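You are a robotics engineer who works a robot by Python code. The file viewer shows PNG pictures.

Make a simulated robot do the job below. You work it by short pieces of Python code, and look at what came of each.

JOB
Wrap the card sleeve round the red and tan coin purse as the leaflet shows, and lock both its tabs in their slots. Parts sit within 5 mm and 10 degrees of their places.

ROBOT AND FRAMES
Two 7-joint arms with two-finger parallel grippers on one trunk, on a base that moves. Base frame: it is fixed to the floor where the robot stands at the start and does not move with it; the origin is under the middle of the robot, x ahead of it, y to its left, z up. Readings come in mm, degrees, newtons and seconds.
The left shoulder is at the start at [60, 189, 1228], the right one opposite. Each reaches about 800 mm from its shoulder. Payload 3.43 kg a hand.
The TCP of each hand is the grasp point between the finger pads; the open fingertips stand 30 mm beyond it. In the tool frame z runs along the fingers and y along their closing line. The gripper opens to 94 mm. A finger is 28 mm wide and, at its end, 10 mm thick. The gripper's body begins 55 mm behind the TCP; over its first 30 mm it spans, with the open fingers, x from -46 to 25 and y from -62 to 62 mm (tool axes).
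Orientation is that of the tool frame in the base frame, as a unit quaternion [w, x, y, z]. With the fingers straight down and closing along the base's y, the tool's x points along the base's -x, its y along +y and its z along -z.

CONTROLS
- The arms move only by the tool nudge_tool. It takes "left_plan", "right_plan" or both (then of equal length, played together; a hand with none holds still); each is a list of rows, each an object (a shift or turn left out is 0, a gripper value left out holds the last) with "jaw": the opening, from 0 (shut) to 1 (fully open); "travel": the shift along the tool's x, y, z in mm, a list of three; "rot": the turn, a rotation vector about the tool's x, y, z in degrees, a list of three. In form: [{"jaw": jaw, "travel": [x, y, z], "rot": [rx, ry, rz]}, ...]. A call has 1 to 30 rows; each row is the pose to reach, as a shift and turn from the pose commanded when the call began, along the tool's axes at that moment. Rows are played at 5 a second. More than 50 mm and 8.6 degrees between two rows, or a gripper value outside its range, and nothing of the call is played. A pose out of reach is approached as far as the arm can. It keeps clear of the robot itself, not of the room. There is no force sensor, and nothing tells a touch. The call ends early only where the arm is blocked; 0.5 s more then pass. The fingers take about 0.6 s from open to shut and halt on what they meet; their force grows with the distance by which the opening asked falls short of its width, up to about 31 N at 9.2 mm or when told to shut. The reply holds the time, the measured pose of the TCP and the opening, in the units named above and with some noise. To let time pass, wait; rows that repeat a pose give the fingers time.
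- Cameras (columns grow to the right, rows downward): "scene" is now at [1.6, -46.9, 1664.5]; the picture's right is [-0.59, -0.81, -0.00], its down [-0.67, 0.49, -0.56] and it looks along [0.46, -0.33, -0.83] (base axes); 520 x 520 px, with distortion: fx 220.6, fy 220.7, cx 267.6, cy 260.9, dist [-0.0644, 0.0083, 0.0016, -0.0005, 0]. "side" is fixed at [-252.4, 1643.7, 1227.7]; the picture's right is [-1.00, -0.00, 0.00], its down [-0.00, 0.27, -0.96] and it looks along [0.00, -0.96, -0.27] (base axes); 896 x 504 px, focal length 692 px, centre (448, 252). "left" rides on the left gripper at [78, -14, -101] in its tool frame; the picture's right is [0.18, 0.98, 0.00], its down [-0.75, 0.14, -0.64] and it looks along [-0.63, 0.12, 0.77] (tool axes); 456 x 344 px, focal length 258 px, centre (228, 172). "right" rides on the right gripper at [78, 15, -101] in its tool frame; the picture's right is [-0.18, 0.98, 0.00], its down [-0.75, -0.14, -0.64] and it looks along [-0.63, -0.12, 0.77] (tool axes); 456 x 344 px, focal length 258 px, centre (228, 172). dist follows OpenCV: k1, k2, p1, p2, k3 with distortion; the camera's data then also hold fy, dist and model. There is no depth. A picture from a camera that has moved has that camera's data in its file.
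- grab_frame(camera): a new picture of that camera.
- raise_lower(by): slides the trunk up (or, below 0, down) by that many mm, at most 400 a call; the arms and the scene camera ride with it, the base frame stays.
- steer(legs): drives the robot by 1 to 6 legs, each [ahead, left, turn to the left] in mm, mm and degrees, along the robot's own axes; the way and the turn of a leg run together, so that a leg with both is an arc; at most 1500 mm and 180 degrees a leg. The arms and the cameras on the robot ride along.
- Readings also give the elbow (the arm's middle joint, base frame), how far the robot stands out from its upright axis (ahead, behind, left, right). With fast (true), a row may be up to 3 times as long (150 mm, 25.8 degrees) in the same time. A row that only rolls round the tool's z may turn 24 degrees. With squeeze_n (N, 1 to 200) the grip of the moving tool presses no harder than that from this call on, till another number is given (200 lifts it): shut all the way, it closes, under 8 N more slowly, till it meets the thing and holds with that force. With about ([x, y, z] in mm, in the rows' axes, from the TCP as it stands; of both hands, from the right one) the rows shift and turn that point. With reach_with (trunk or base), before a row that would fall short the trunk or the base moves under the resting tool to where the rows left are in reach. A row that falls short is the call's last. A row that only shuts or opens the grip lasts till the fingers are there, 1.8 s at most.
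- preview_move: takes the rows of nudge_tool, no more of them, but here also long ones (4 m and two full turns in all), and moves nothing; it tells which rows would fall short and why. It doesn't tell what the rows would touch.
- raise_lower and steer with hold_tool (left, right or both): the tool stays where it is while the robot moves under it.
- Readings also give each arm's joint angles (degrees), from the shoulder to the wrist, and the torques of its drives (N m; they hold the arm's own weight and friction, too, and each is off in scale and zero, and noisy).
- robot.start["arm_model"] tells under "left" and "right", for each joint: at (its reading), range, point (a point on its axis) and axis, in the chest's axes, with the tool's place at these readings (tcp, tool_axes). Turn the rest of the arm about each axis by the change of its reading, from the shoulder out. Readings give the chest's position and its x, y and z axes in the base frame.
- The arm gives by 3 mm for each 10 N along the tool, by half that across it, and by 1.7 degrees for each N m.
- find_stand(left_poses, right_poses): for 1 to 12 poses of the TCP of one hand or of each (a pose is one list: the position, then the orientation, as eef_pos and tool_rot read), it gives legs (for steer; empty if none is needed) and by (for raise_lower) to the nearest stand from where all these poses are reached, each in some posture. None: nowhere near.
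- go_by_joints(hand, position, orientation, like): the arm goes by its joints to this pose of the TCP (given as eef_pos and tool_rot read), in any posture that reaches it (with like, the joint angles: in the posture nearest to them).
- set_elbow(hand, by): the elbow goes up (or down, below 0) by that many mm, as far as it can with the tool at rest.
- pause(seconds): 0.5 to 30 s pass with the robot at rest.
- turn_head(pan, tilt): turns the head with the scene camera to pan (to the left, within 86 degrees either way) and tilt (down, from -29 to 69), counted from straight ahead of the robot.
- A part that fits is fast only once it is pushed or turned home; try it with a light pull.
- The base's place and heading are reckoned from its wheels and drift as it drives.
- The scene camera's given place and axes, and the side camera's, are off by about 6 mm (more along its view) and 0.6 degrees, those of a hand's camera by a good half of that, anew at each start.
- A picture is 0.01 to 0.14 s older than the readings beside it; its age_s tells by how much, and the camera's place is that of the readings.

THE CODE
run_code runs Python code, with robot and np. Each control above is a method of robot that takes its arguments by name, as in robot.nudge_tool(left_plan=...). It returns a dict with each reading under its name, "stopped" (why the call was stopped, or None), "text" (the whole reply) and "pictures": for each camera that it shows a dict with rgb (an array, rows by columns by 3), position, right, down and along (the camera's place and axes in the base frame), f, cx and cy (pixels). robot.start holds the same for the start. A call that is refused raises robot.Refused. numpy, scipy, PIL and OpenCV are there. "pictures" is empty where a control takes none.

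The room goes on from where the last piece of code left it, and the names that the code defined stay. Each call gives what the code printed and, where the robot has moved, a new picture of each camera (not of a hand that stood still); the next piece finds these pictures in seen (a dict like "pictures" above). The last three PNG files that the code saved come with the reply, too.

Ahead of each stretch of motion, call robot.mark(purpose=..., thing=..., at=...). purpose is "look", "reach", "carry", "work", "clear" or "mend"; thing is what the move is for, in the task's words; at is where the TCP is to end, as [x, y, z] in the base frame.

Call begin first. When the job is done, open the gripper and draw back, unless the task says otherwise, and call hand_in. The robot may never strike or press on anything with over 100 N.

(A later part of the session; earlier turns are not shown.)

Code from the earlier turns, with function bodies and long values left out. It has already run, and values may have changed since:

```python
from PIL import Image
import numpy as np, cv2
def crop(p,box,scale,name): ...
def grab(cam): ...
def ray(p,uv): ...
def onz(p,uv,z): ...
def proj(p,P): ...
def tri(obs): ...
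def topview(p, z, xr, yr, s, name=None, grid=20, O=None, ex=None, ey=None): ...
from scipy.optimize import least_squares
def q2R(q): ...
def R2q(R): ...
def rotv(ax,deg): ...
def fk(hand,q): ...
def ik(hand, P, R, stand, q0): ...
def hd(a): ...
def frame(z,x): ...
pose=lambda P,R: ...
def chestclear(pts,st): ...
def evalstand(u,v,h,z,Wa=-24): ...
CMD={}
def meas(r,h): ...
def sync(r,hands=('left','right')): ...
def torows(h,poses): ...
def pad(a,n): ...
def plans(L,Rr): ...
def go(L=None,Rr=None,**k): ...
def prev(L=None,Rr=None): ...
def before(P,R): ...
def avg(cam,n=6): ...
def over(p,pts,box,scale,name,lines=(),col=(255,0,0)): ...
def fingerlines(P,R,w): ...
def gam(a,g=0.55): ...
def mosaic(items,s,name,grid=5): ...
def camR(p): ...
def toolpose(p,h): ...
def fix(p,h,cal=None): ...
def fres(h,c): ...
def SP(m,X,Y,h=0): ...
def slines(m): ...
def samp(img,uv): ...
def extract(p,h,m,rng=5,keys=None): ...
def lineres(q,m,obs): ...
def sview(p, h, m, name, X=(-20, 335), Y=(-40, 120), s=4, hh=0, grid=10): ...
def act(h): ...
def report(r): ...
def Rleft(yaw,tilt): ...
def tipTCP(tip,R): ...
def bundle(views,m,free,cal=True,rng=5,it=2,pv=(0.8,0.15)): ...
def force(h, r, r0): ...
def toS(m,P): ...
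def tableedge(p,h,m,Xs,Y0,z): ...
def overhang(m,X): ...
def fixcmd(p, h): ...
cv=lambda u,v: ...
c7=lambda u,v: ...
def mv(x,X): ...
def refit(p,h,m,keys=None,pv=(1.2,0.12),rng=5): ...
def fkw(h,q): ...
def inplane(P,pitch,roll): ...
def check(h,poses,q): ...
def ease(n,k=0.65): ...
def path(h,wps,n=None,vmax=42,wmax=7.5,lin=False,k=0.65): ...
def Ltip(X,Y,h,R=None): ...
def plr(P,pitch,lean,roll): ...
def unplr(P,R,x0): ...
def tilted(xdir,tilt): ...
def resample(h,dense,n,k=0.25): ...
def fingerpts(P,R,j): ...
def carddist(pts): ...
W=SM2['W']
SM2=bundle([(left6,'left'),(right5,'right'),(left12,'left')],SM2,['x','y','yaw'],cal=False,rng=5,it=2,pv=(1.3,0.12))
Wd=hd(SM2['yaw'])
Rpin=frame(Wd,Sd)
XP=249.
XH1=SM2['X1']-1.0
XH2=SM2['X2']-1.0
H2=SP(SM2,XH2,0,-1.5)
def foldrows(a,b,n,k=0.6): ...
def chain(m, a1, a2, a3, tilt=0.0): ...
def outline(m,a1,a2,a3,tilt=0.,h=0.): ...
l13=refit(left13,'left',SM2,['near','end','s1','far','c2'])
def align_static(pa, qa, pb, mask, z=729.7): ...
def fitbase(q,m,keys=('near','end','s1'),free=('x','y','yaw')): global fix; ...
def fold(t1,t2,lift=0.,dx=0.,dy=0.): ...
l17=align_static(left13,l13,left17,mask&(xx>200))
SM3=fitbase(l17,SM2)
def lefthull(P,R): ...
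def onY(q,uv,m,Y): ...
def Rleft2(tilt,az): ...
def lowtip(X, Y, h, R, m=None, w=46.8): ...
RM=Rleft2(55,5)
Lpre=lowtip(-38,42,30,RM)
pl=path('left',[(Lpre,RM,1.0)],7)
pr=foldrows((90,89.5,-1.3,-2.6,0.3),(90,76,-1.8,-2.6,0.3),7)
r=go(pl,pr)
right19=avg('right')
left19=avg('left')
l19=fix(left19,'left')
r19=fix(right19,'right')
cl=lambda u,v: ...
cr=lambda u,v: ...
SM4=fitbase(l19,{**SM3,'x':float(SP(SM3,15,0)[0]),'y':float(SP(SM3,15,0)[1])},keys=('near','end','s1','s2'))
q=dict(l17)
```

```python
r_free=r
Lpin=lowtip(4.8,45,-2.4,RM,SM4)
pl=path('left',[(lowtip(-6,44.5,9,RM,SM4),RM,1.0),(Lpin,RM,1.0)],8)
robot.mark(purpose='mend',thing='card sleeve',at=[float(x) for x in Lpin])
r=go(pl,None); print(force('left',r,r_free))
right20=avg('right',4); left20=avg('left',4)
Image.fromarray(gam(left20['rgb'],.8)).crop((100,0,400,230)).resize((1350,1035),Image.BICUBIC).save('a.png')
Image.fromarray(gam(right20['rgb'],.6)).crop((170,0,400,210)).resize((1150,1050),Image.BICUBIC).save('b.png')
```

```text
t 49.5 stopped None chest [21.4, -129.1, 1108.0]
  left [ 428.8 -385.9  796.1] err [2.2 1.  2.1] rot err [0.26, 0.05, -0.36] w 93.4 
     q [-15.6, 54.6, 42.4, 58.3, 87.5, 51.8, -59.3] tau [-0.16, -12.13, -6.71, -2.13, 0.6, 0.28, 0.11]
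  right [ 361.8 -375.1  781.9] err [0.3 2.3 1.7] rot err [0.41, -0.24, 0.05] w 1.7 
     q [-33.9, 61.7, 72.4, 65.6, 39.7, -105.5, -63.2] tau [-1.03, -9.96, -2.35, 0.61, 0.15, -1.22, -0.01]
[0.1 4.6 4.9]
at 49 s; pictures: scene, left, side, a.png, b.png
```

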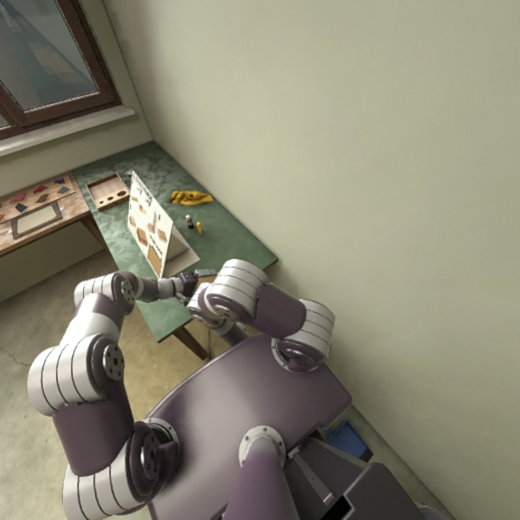

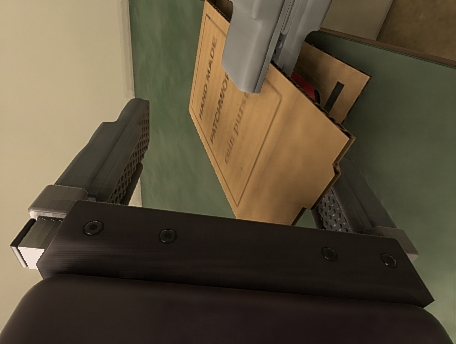

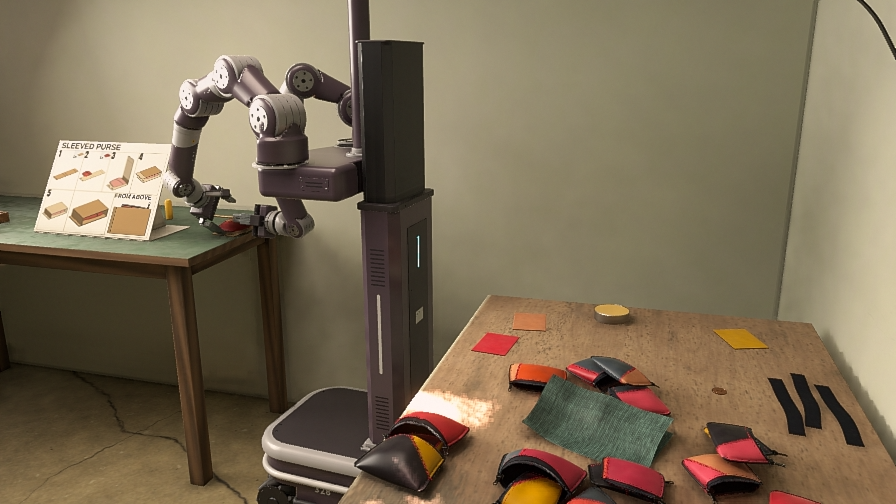

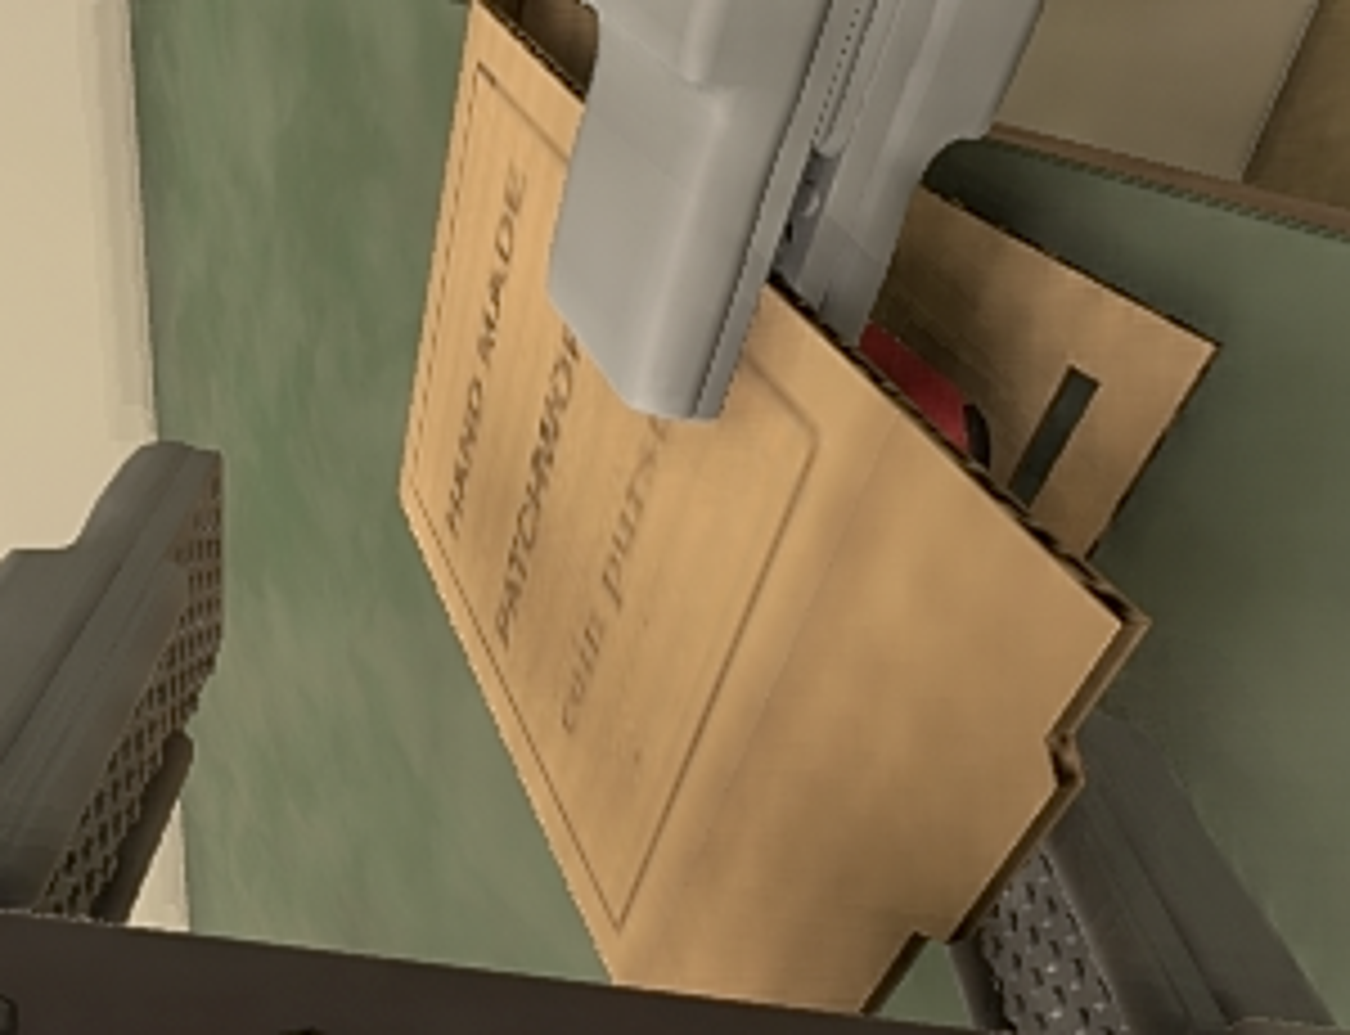

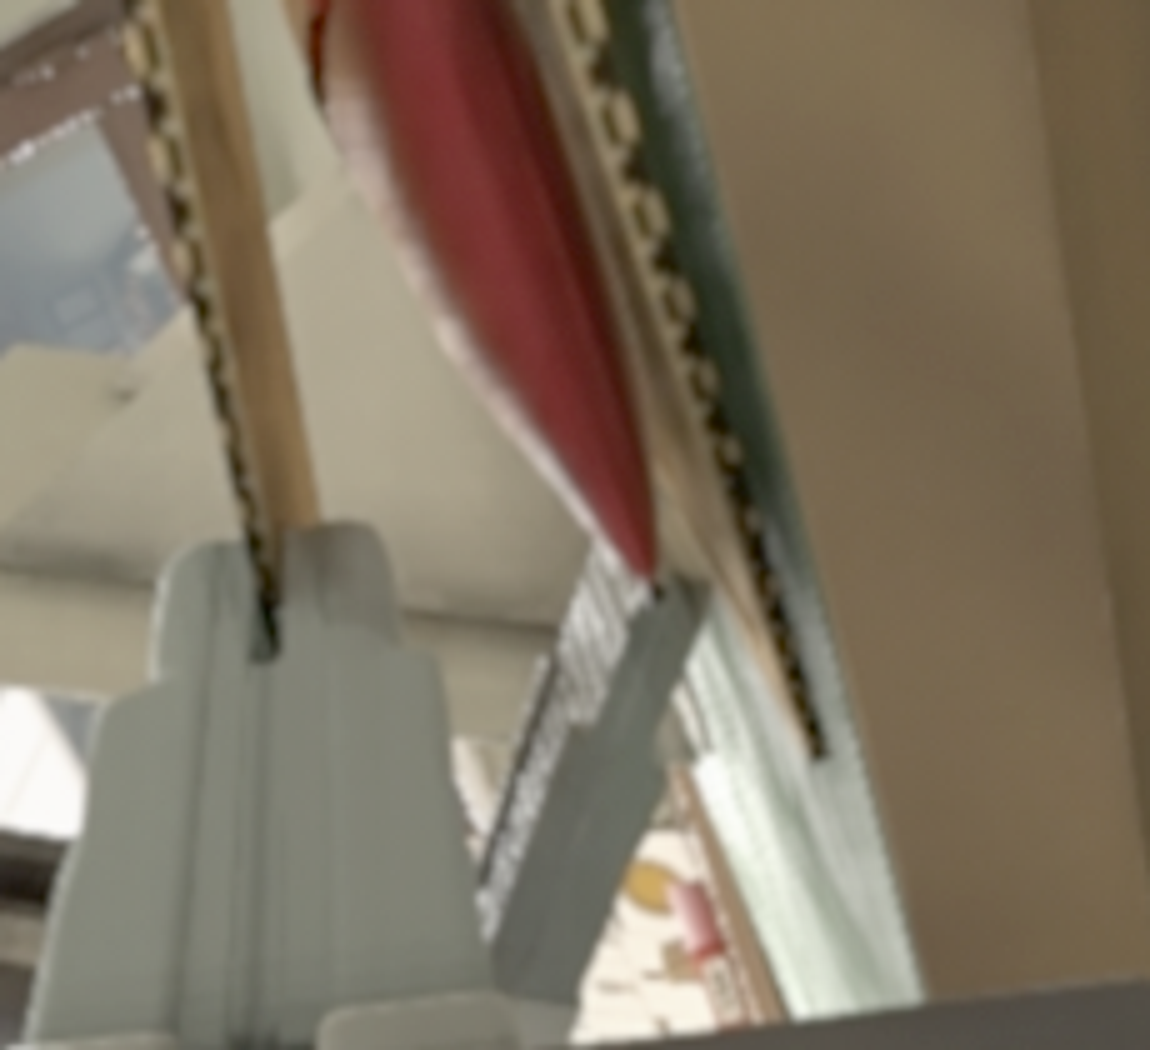

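```python
def toppose(X2,h2,alpha,m=None,dy=0.):
    # right hand pose with hinge 2 at X2,h2 of the base and the top raised by alpha
    m=SM4 if m is None else m
    R=rotv(Wd,-(180-alpha))@Rpin
    H=SP(m,X2,0,h2); H=H+Wd*((H2-H)@Wd+0.3+dy)
    return H-R[:,0]*(XP-XH2)-Wd*16,R
print(toS(SM4,CMD['right'][0]),toS(SM4,toppose(115.3,26.6,14)[0]))
def shear(l0,l1,a0,a1,n,k=0.6,dh=-0.4):
    out=[]
    for s in ease(n,k):
        l=l0+(l1-l0)*s; a=a0+(a1-a0)*s
        P,R=toppose(XH1-29.9*np.sin(np.radians(l)),max(26.6,29.9*np.cos(np.radians(l))-1.5+dh),a); out.append((P,R,0.0))
    return out
pr=shear(35.8,-13,14,4.5,10)
robot.mark(purpose='mend',thing='card sleeve',at=[float(x) for x in pr[-1][0]])
r=go(None,pr); print(force('left',r,r_free))
right21=avg('right',4); left21=avg('left',4)
Image.fromarray(gam(left21['rgb'],.8)).crop((100,0,400,230)).resize((1350,1035),Image.BICUBIC).save('a.png')
Image.fromarray(gam(right21['rgb'],.6)).crop((170,0,400,210)).resize((1150,1050),Image.BICUBIC).save('b.png')
```

```text
[ 31.5 -17.4  47.5] [ 31.4 -17.4  47.5]
t 51.9 stopped None chest [21.6, -129.4, 1107.9]
  left [ 428.6 -387.5  796.4] err [ 2.  -0.6  2.3] rot err [0.02, 0.25, -0.4] w 93.6 
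     q [-15.8, 54.8, 42.2, 58.1, 87.6, 52.1, -59.1] tau [1.51, -12.5, -6.13, -2.25, 0.6, -0.21, 0.05]
  right [ 352.8 -394.5  770. ] err [0.6 2.6 3.2] rot err [0.26, -0.35, 0.37] w 1.7 
     q [-27.4, 65.8, 71.5, 64.6, 33.4, -108.7, -73.3] tau [0.01, -8.27, -0.37, 1.57, 0.61, -0.81, 0.03]
[-1.5  1.1  4.2]
at 52 s; pictures: scene, right, side, a.png, b.png
```

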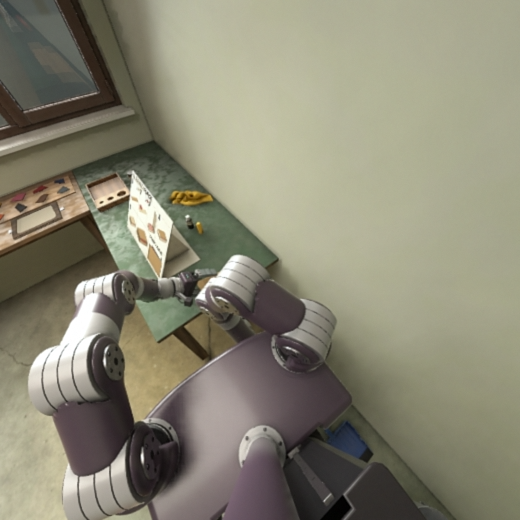

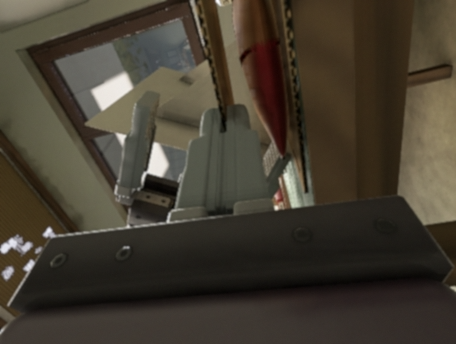

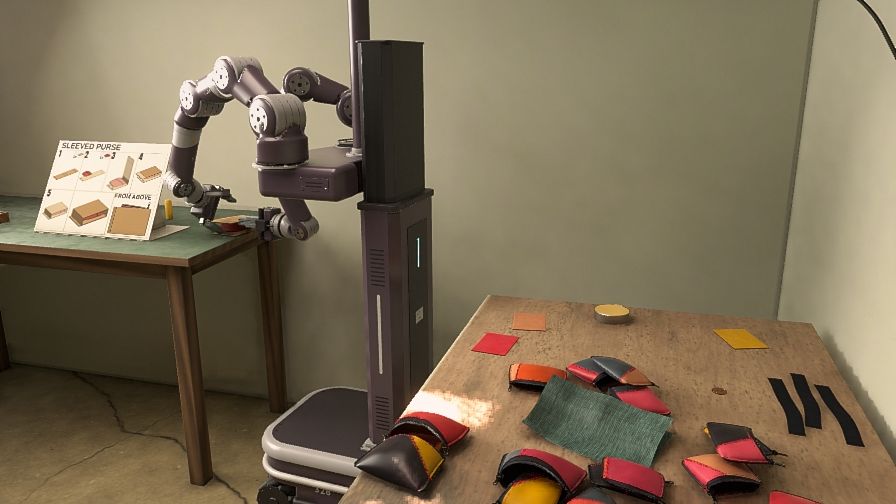

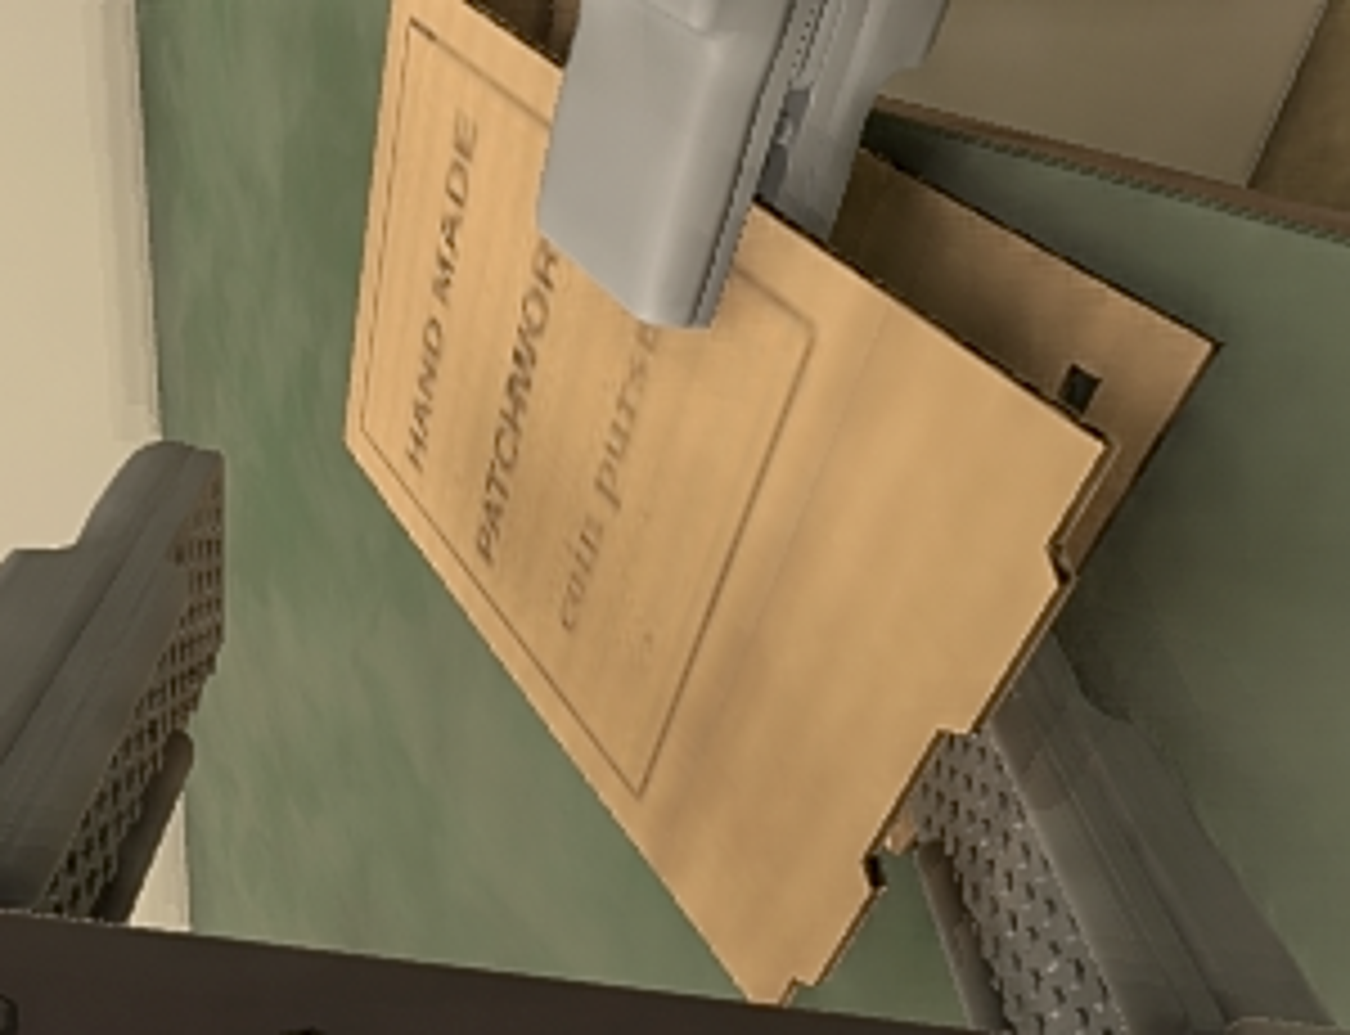

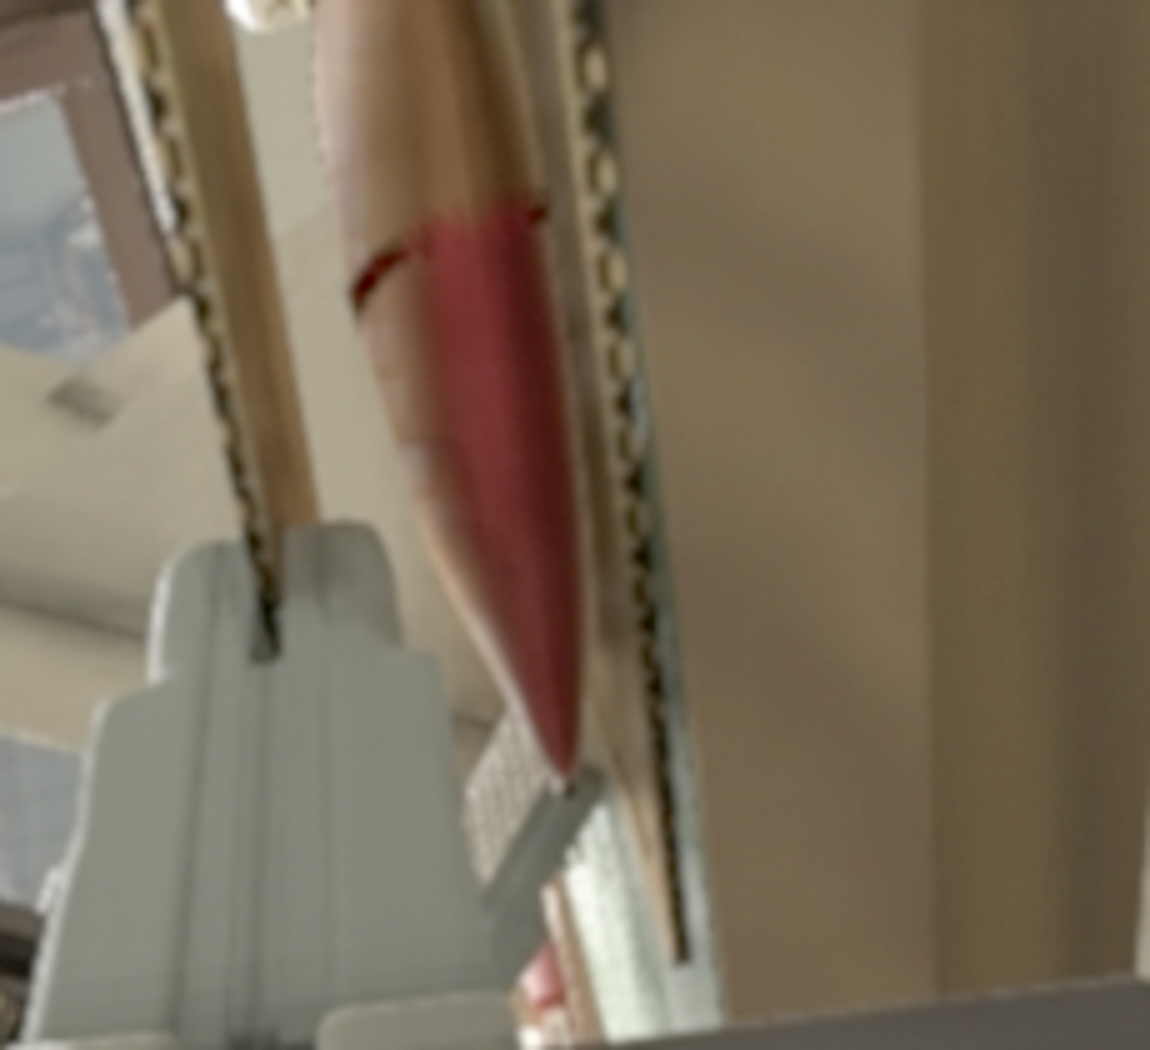

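```python
def fitchain(obs,x0,fixed={},m=None,verbose=True):
    # obs: list of (cam, uv, panel, X, Y, h); params: dx,dy,dz,dyaw,a1,a2,a3,tilt
    m=SM4 if m is None else m; names=['dx','dy','dz','dyaw','a1','a2','a3','tilt']; free=[n for n in names if n not in fixed]
    pri={'dx':10,'dy':5,'dz':1.5,'dyaw':1,'a1':40,'a2':40,'a3':40,'tilt':0.5}
    def mk(x):
        v={**dict(zip(free,x)),**fixed}; mm=dict(m); O=SP(m,v['dx'],v['dy'],v['dz']); mm.update(x=O[0],y=O[1],z=O[2],yaw=m['yaw']+v['dyaw']); return v,mm
    def f(x):
        v,mm=mk(x); c=chain(mm,v['a1'],v['a2'],v['a3'],v['tilt'])
        return np.r_[np.concatenate([proj(q,c(k,X,Y,h))-np.array(uv) for q,uv,k,X,Y,h in obs])/.4,[(v[n]-x0.get(n,0))/pri[n] for n in free]]
    s=least_squares(f,[x0.get(n,0) for n in free]); v,mm=mk(s.x)
    sd=np.sqrt(np.diag(np.linalg.inv(s.jac.T@s.jac)))
    if verbose: print({n:(round(float(v[n]),2),round(float(e),2)) for n,e in zip(free,sd)},'\nres',np.round(s.fun[:2*len(obs)]*.4,1).tolist())
    return v,mm
W=SM2['W']; L_=SM2['L']
l21=fix(left21,'left'); cl=lambda u,v:(100+u/4.5,v/4.5)
obs=[(l21,cl(1216,345),0,0,0,0),(l21,cl(1075,366),0,14.2,9.1,0),(l21,cl(1100,381),0,9.4,9.1,0),(l21,cl(1100,447),3,L_,0,-3),(l21,cl(345,441),2,XH2,W,-3),(l21,cl(943,733),3,L_,31.5,-3),(l21,cl(1050,541),3,L_,10.5,-3),(l21,cl(758,204),2,XP+14,0,-3)]
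v,mm=fitchain(obs[:-1],dict(a1=77,a2=98),fixed=dict(a3=0))
over(l21,[],(100,0,400,230),4.5,'a.png',outline(mm,v['a1'],v['a2'],0,v['tilt'],h=-3),col=(0,255,255))
```

```text
{'dx': (2.16, 0.4), 'dy': (-1.63, 0.24), 'dz': (-0.0, 0.8), 'dyaw': (0.32, 0.12), 'a1': (86.0, 0.45), 'a2': (89.77, 0.56), 'tilt': (-0.44, 0.31)} 
res [-0.1, -0.0, -0.6, -0.5, 0.8, 0.4, 1.3, -0.7, -0.1, 0.4, -0.2, -1.5, -1.3, 2.1]
at 52 s; pictures: a.png
```

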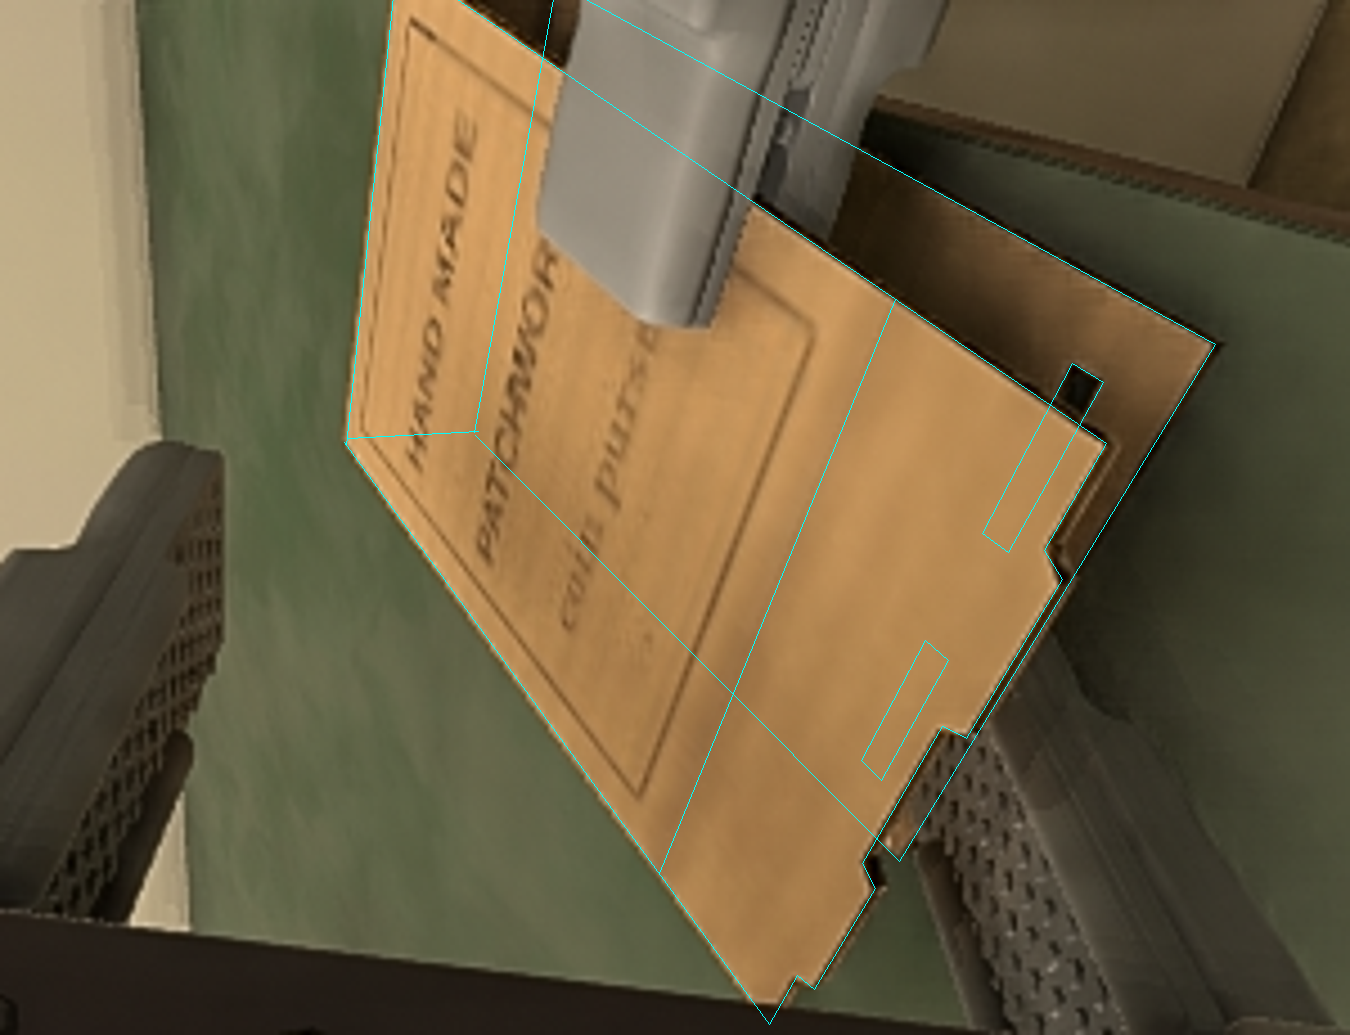

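```python
pr=shear(-13,-20,4.5,4.5,3)
Lup=lowtip(4.8,45,4.0,RM,SM4)
pl=[(CMD['left'][0],RM,1.0)]*4+path('left',[(Lup,RM,1.0)],3)
robot.mark(purpose='mend',thing='card sleeve',at=[float(x) for x in pr[-1][0]])
r=go(pl,pr); print(force('left',r,r_free))
right22=avg('right',4); left22=avg('left',4)
Image.fromarray(gam(left22['rgb'],.8)).crop((100,0,400,230)).resize((1350,1035),Image.BICUBIC).save('a.png')
Image.fromarray(gam(right22['rgb'],.6)).crop((170,0,400,210)).resize((1150,1050),Image.BICUBIC).save('b.png')
```

```text
t 53.8 stopped None chest [21.6, -129.5, 1107.9]
  left [ 426.8 -387.1  801.2] err [ 0.2 -0.3  0.7] rot err [0.06, 0.17, -0.25] w 94.0 
     q [-15.8, 53.4, 42.7, 59.1, 87.7, 51.9, -59.2] tau [0.61, -13.76, -7.55, -2.65, 0.78, 0.88, 0.14]
  right [ 350.8 -398.   768.7] err [0.1 2.3 2.7] rot err [-0.04, -0.26, 0.2] w 1.7 
     q [-26.4, 66.2, 71.5, 64.4, 32.4, -109.2, -73.8] tau [-0.8, -9.3, -1.05, 1.18, 0.33, -0.4, 0.15]
[-0.   2.3  0.5]
at 54 s; pictures: scene, right, left, side, a.png, b.png
```

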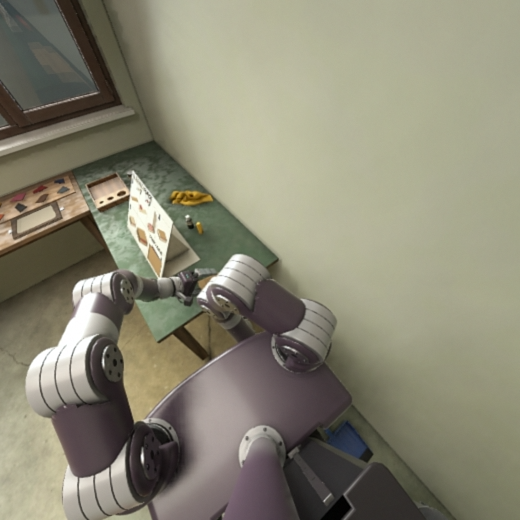

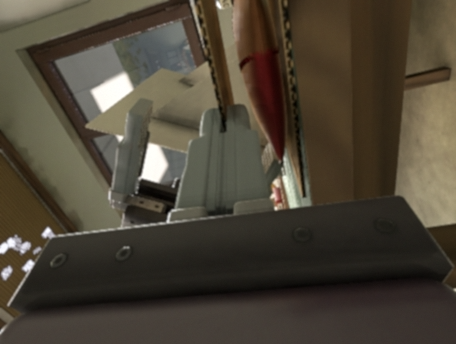

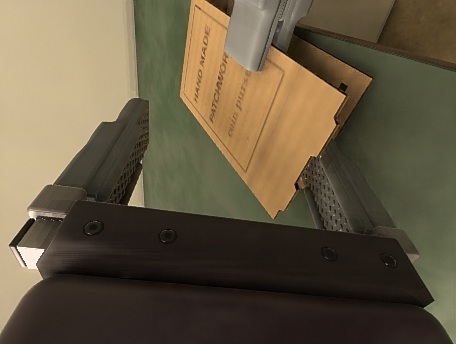

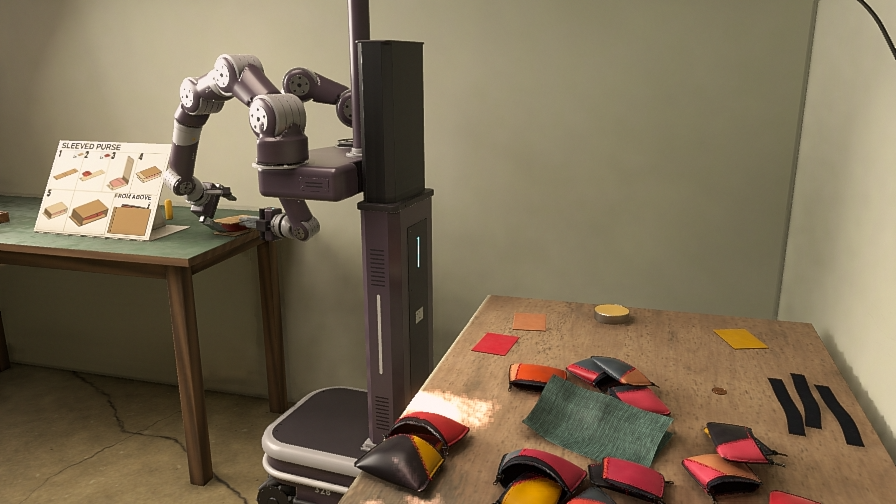

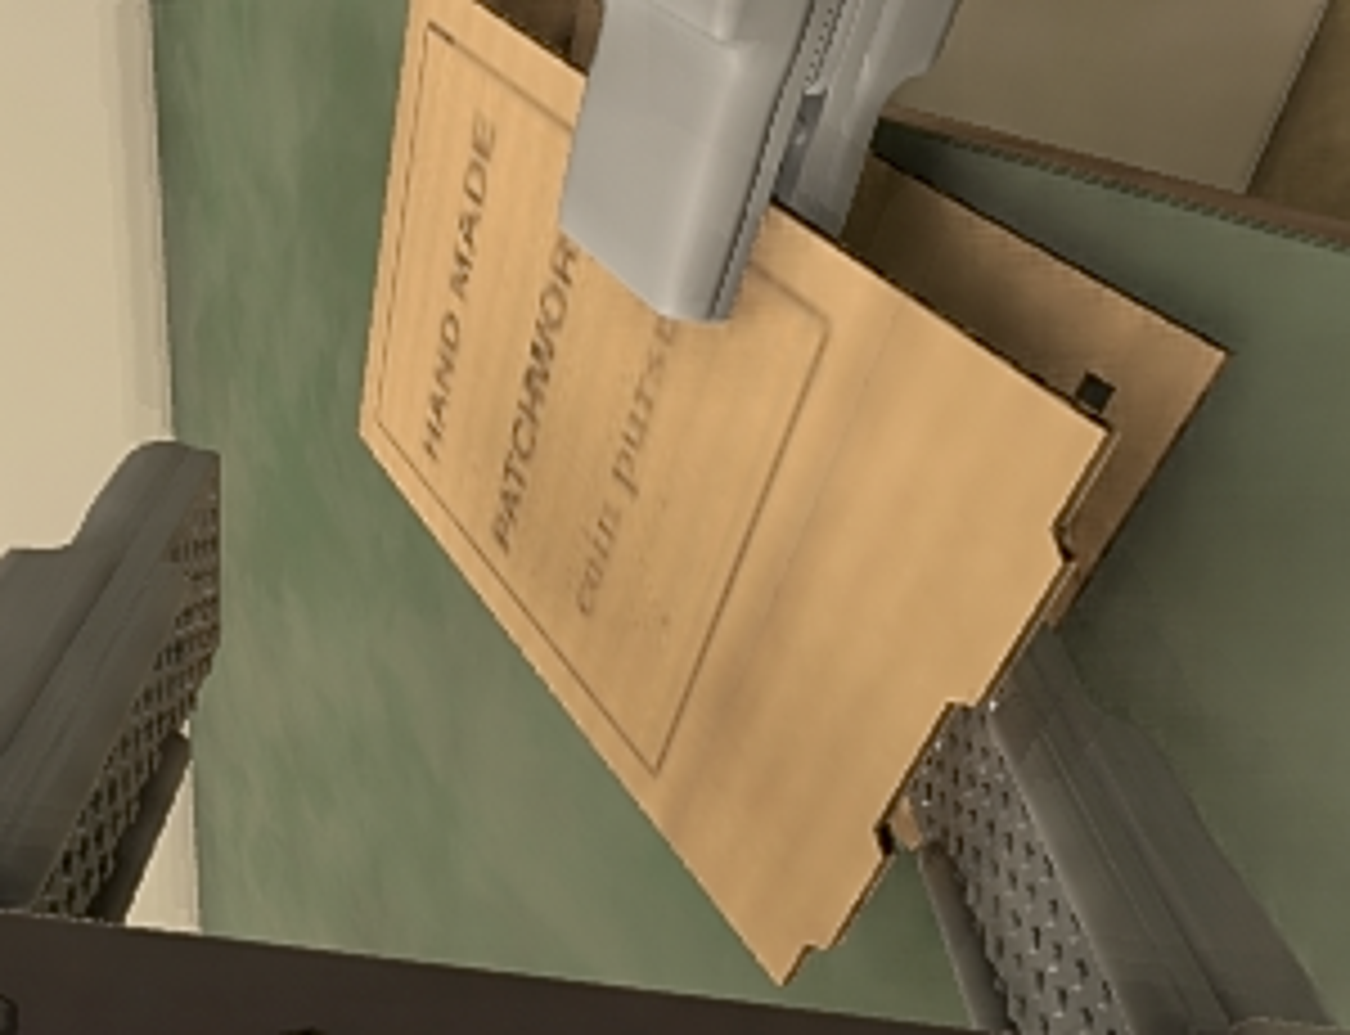

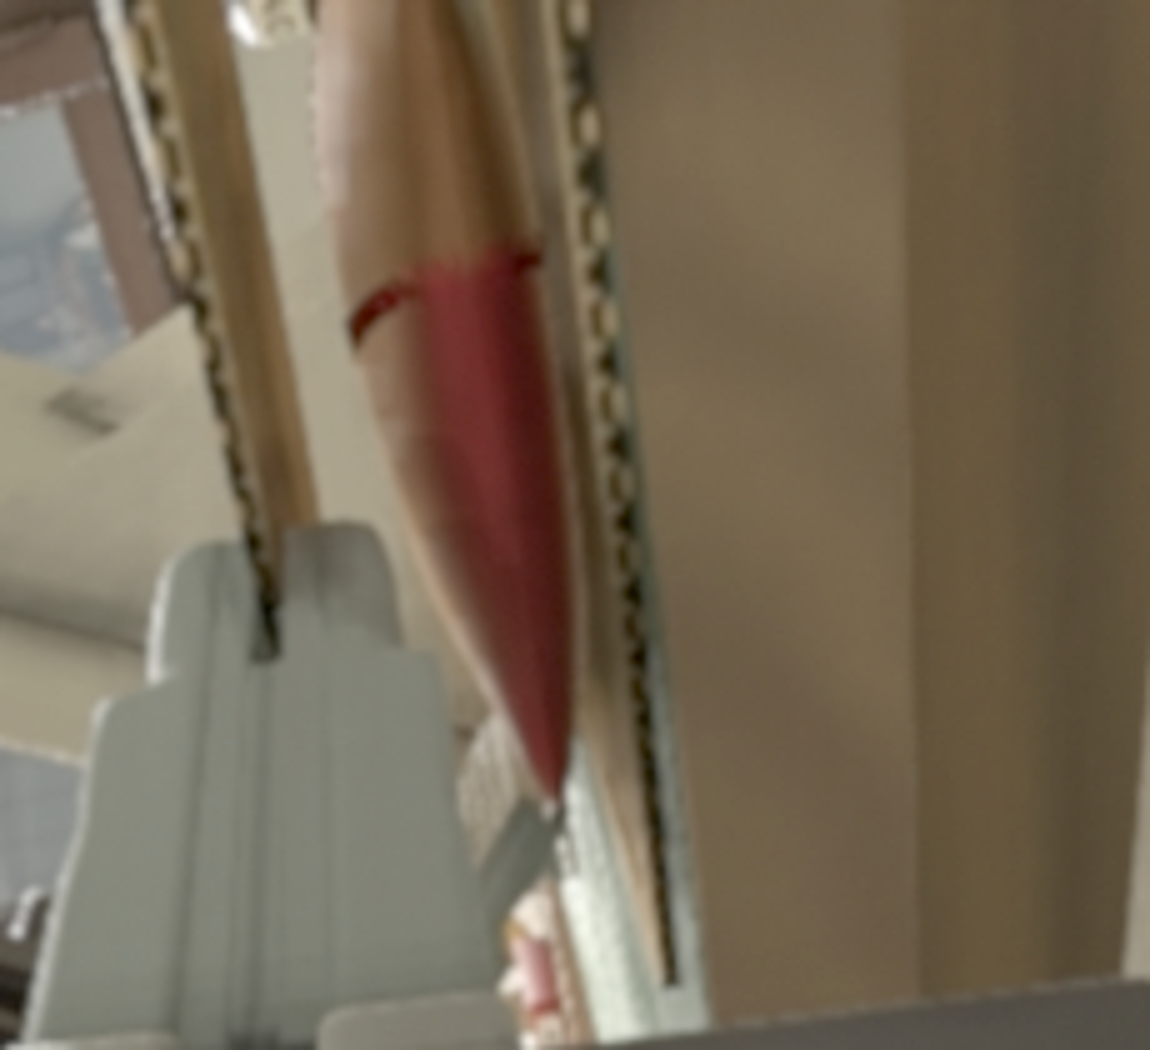

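```python
l22=fix(left22,'left'); r22=fix(right22,'right')
obs=[(l22,cl(1226,353),0,0,0,0),(l22,cl(1090,372),0,14.2,9.1,0),(l22,cl(1114,386),0,9.4,9.1,0),(l22,cl(1108,433),3,L_,0,-3),(l22,cl(359,432),2,XH2,W,-3),(l22,cl(950,705),3,L_,31.5,-3),(l22,cl(780,984),3,L_,W,-3),(l22,cl(876,828),3,L_,W-31.5,-3)]
v,mm=fitchain(obs,dict(a1=77,a2=98),fixed=dict(a3=0))
over(l22,[],(100,0,400,230),4.5,'a.png',outline(mm,v['a1'],v['a2'],0,v['tilt'],h=-3),col=(0,255,255))
q=dict(r22); q['rgb']=gam(q['rgb'],.6)
over(q,[],(170,0,400,210),5,'b.png',outline(mm,v['a1'],v['a2'],0,v['tilt'],h=0),col=(0,255,255))
print('right tcp in base',toS(mm,toolpose(right22,'right')[0]),toS(mm,CMD['right'][0]))
cr=lambda u,v:(170+u/5,v/5)
print('corner by right',toS(mm,onY(r22,cr(660,985),mm,0)))
```

```text
{'dx': (3.71, 0.35), 'dy': (-1.57, 0.19), 'dz': (-1.49, 0.7), 'dyaw': (-0.13, 0.11), 'a1': (79.9, 0.47), 'a2': (96.18, 0.58), 'tilt': (-0.07, 0.28)} 
res [0.0, 0.2, -0.8, -0.6, 0.7, 0.5, -0.1, 0.3, -0.0, -0.3, 0.2, -1.2, 0.5, 0.4, -0.5, 0.6]
right tcp in base [ 51.  -16.7  37.5] [ 53.2 -15.9  34.9]
corner by right [-0.8  0.   3.8]
at 54 s; pictures: a.png, b.png
```

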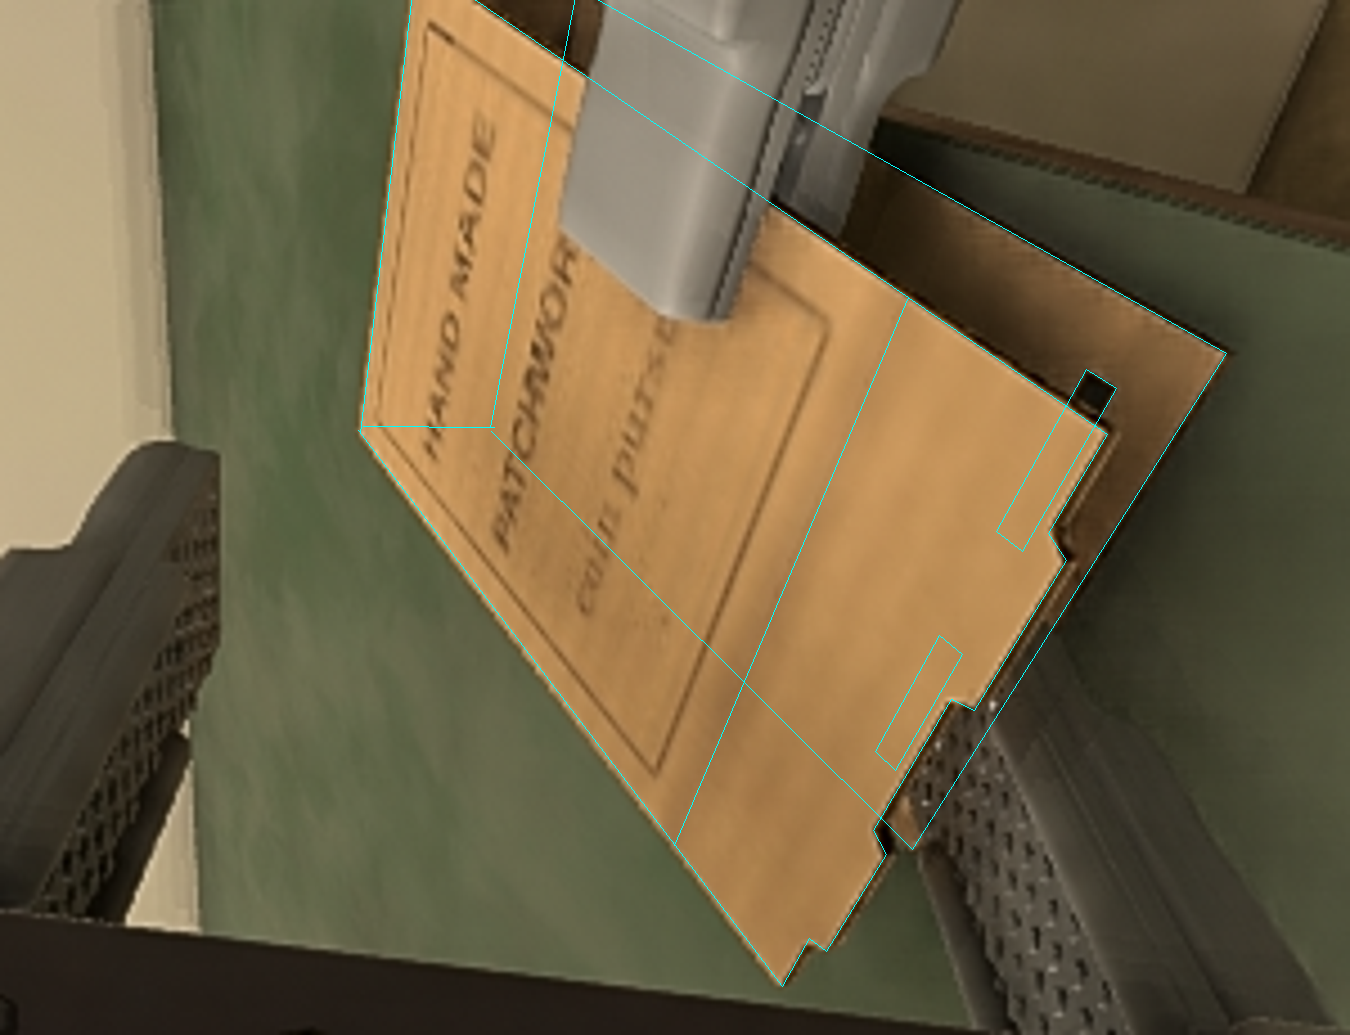

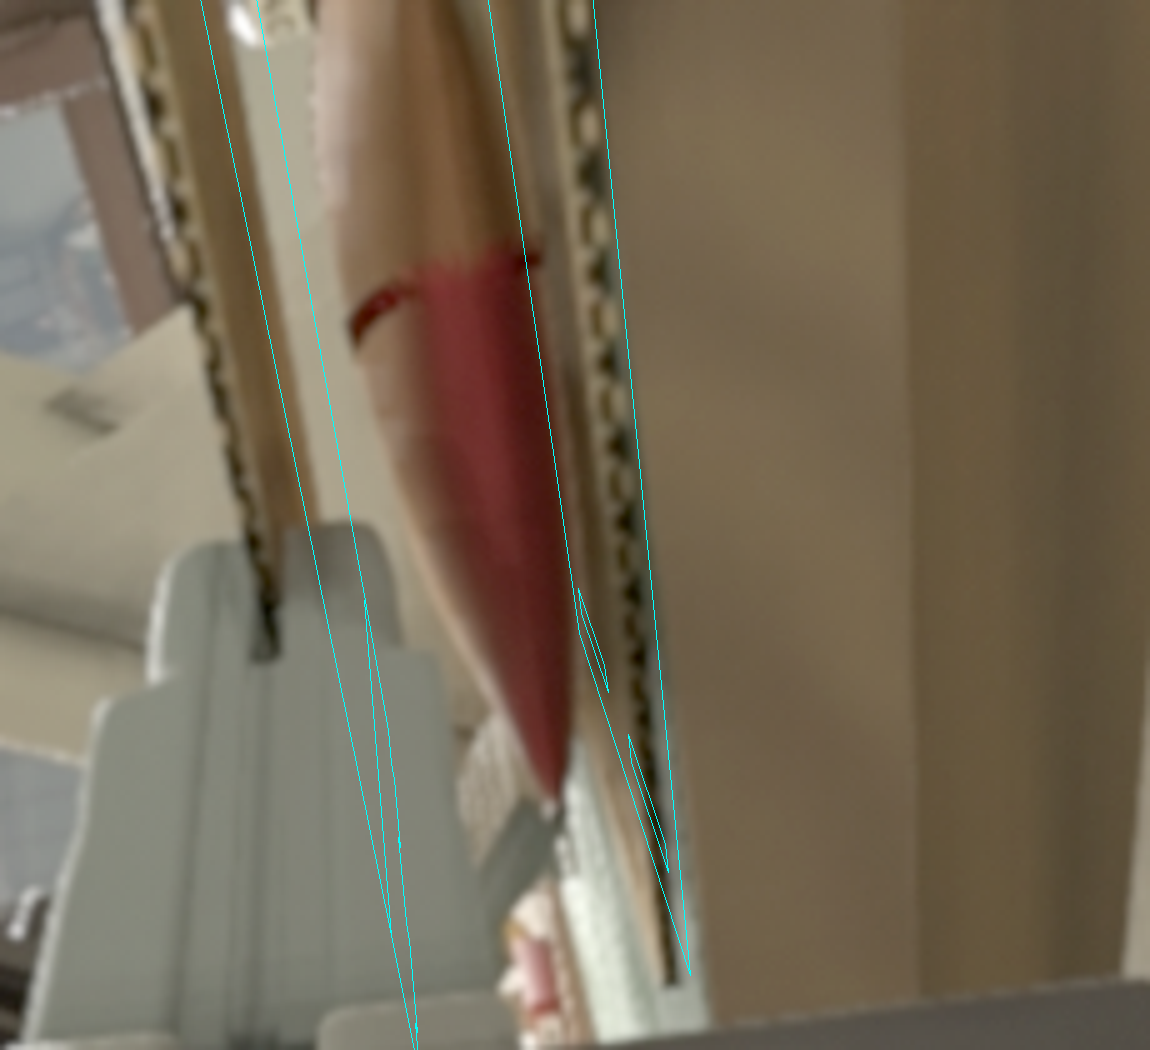

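```python
SM5=dict(mm)
l20=fix(left20,'left')
obs=[(l20,cl(1216,346),0,0,0,0),(l20,cl(1073,366),0,14.2,9.1,0),(l20,cl(1099,382),0,9.4,9.1,0),(l20,cl(1120,623),3,L_,0,-3),(l20,cl(399,497),2,XH2,W,-3),(l20,cl(918,933),3,L_,31.5,-3)]
v20,m20=fitchain(obs,dict(a1=125,a2=40,tilt=1.5),fixed=dict(a3=0))
q=dict(l20); q['rgb']=gam(l20['rgb'],.55)
sview(q,None,m20,'a.png',X=(-10,70),Y=(-10,45),s=14,hh=8.3,grid=5)
# right view, tied to the base by its corner and near edge
def tie(q,m,corner_uv,edge_uvs):
    def cam(e):
        p=dict(q); p['position']=q['position']+e; return p
    def f(e):
        p=cam(e); return np.r_[(proj(p,SP(m,0,0,0))-np.array(corner_uv))/.4,[toS(m,onY(p,u,m,0))[2]/.3 for u in edge_uvs],e/2]
    e=least_squares(f,np.zeros(3)).x; print('tie',e); return cam(e)
rr=tie(r22,SM5,cr(662,985),[cr(600,520),cr(552,10)])
for Y in (9,11,13): print('seam bottom',toS(SM5,onY(rr,cr(470,262),SM5,Y)))
for Y in (20,25,30): print('left tip',toS(SM5,onY(rr,cr(555,815),SM5,Y)))
# the same marks as first placed
print('placed sb',toS(SM2,onz(l13,(30+497/4.5,108/4.5),732.7+6)),toS(SM2,onz(l13,(30+497/4.5,108/4.5),732.7+8)))
```

```text
{'dx': (0.01, 0.35), 'dy': (-2.12, 0.21), 'dz': (0.34, 0.71), 'dyaw': (0.16, 0.12), 'a1': (129.22, 0.53), 'a2': (34.34, 0.71), 'tilt': (1.91, 0.33)} 
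res [0.1, 0.1, -0.8, -0.3, 0.6, 0.4, 0.5, 0.0, 0.1, 0.2, -0.6, -0.3]
tie [ 0.1 -0.6 -3.6]
seam bottom [88.1  9.   7.9]
seam bottom [87.5 11.   7.8]
seam bottom [86.9 13.   7.7]
left tip [14.1 20.   8.6]
left tip [10.  25.   8.4]
left tip [ 5.9 30.   8.2]
placed sb [97.3 12.6  6. ] [94.5 11.9  8. ]
at 54 s; pictures: a.png
```

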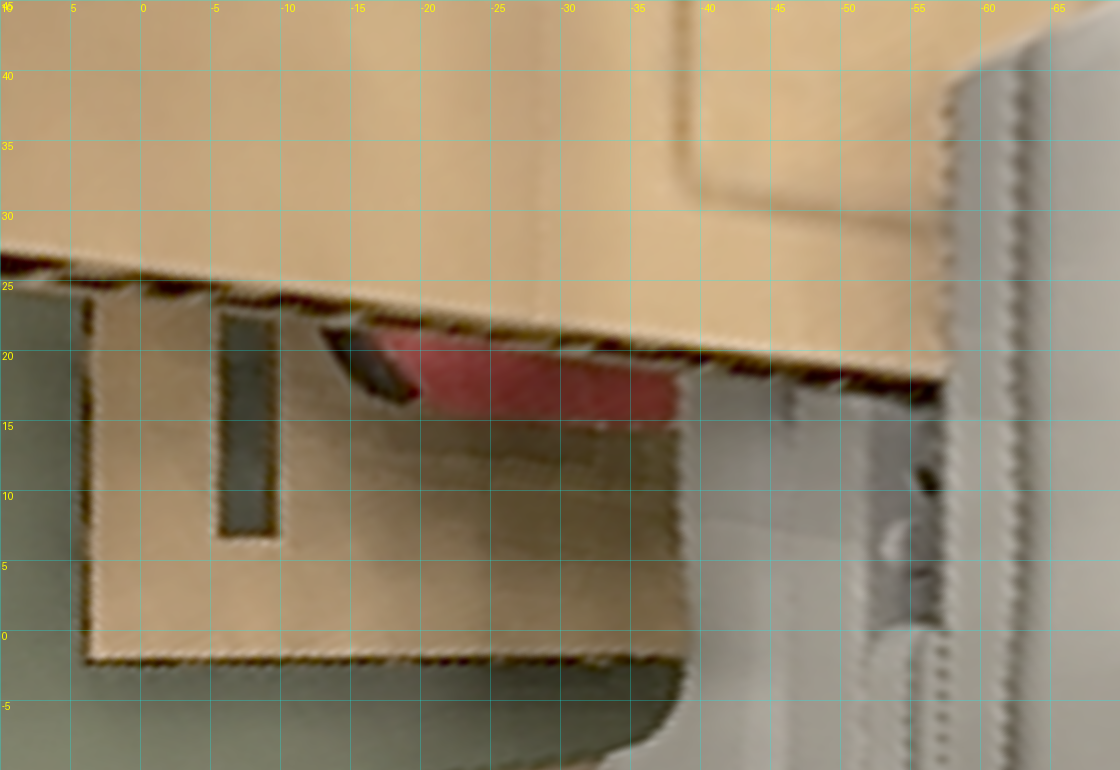

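```python
SM5['z']=732.4
Pa,Ra=toppose(143.0,27.6,7.5)
pr=path('right',[(Pa,Ra,0.0)],4)
pl=path('left',[(lowtip(2.5,62,4.0,RM,SM5),RM,1.0),(lowtip(5,79,2.6,RM,SM5),RM,1.0)],4)
CMDl=CMD['left']; CMD['left']=(pl[-1][0],RM)
pl=pl+path('left',[(lowtip(14.5,79,2.6,RM,SM5),RM,1.0)],5); CMD['left']=CMDl
robot.mark(purpose='mend',thing='red and tan coin purse',at=[float(x) for x in pl[-1][0]])
r=go(pl,pr)
right23=avg('right',4); left23=avg('left',4)
Image.fromarray(gam(left23['rgb'],.7)).crop((100,0,400,230)).resize((1350,1035),Image.BICUBIC).save('a.png')
Image.fromarray(gam(right23['rgb'],.6)).crop((170,0,400,210)).resize((1150,1050),Image.BICUBIC).save('b.png')
```

```text
t 56.7 stopped None chest [21.7, -129.5, 1107.9]
  left [ 450.9 -412.4  798.9] err [0.7 0.4 0.2] rot err [0.11, 0.22, -0.36] w 94.0 
     q [-16.7, 60.8, 35.9, 52.3, 83.7, 52.0, -51.4] tau [0.89, -15.09, -7.99, -3.27, 0.85, 0.74, 0.1]
  right [ 350.2 -398.5  772.4] err [-0.3  2.2  0.8] rot err [-0.16, -0.32, 0.38] w 1.7 
     q [-26.3, 64.9, 72.3, 65.1, 32.2, -109.6, -70.8] tau [-0.19, -9.23, -1.56, 0.9, 0.43, -0.57, 0.13]
at 57 s; pictures: scene, right, left, side, a.png, b.png
```

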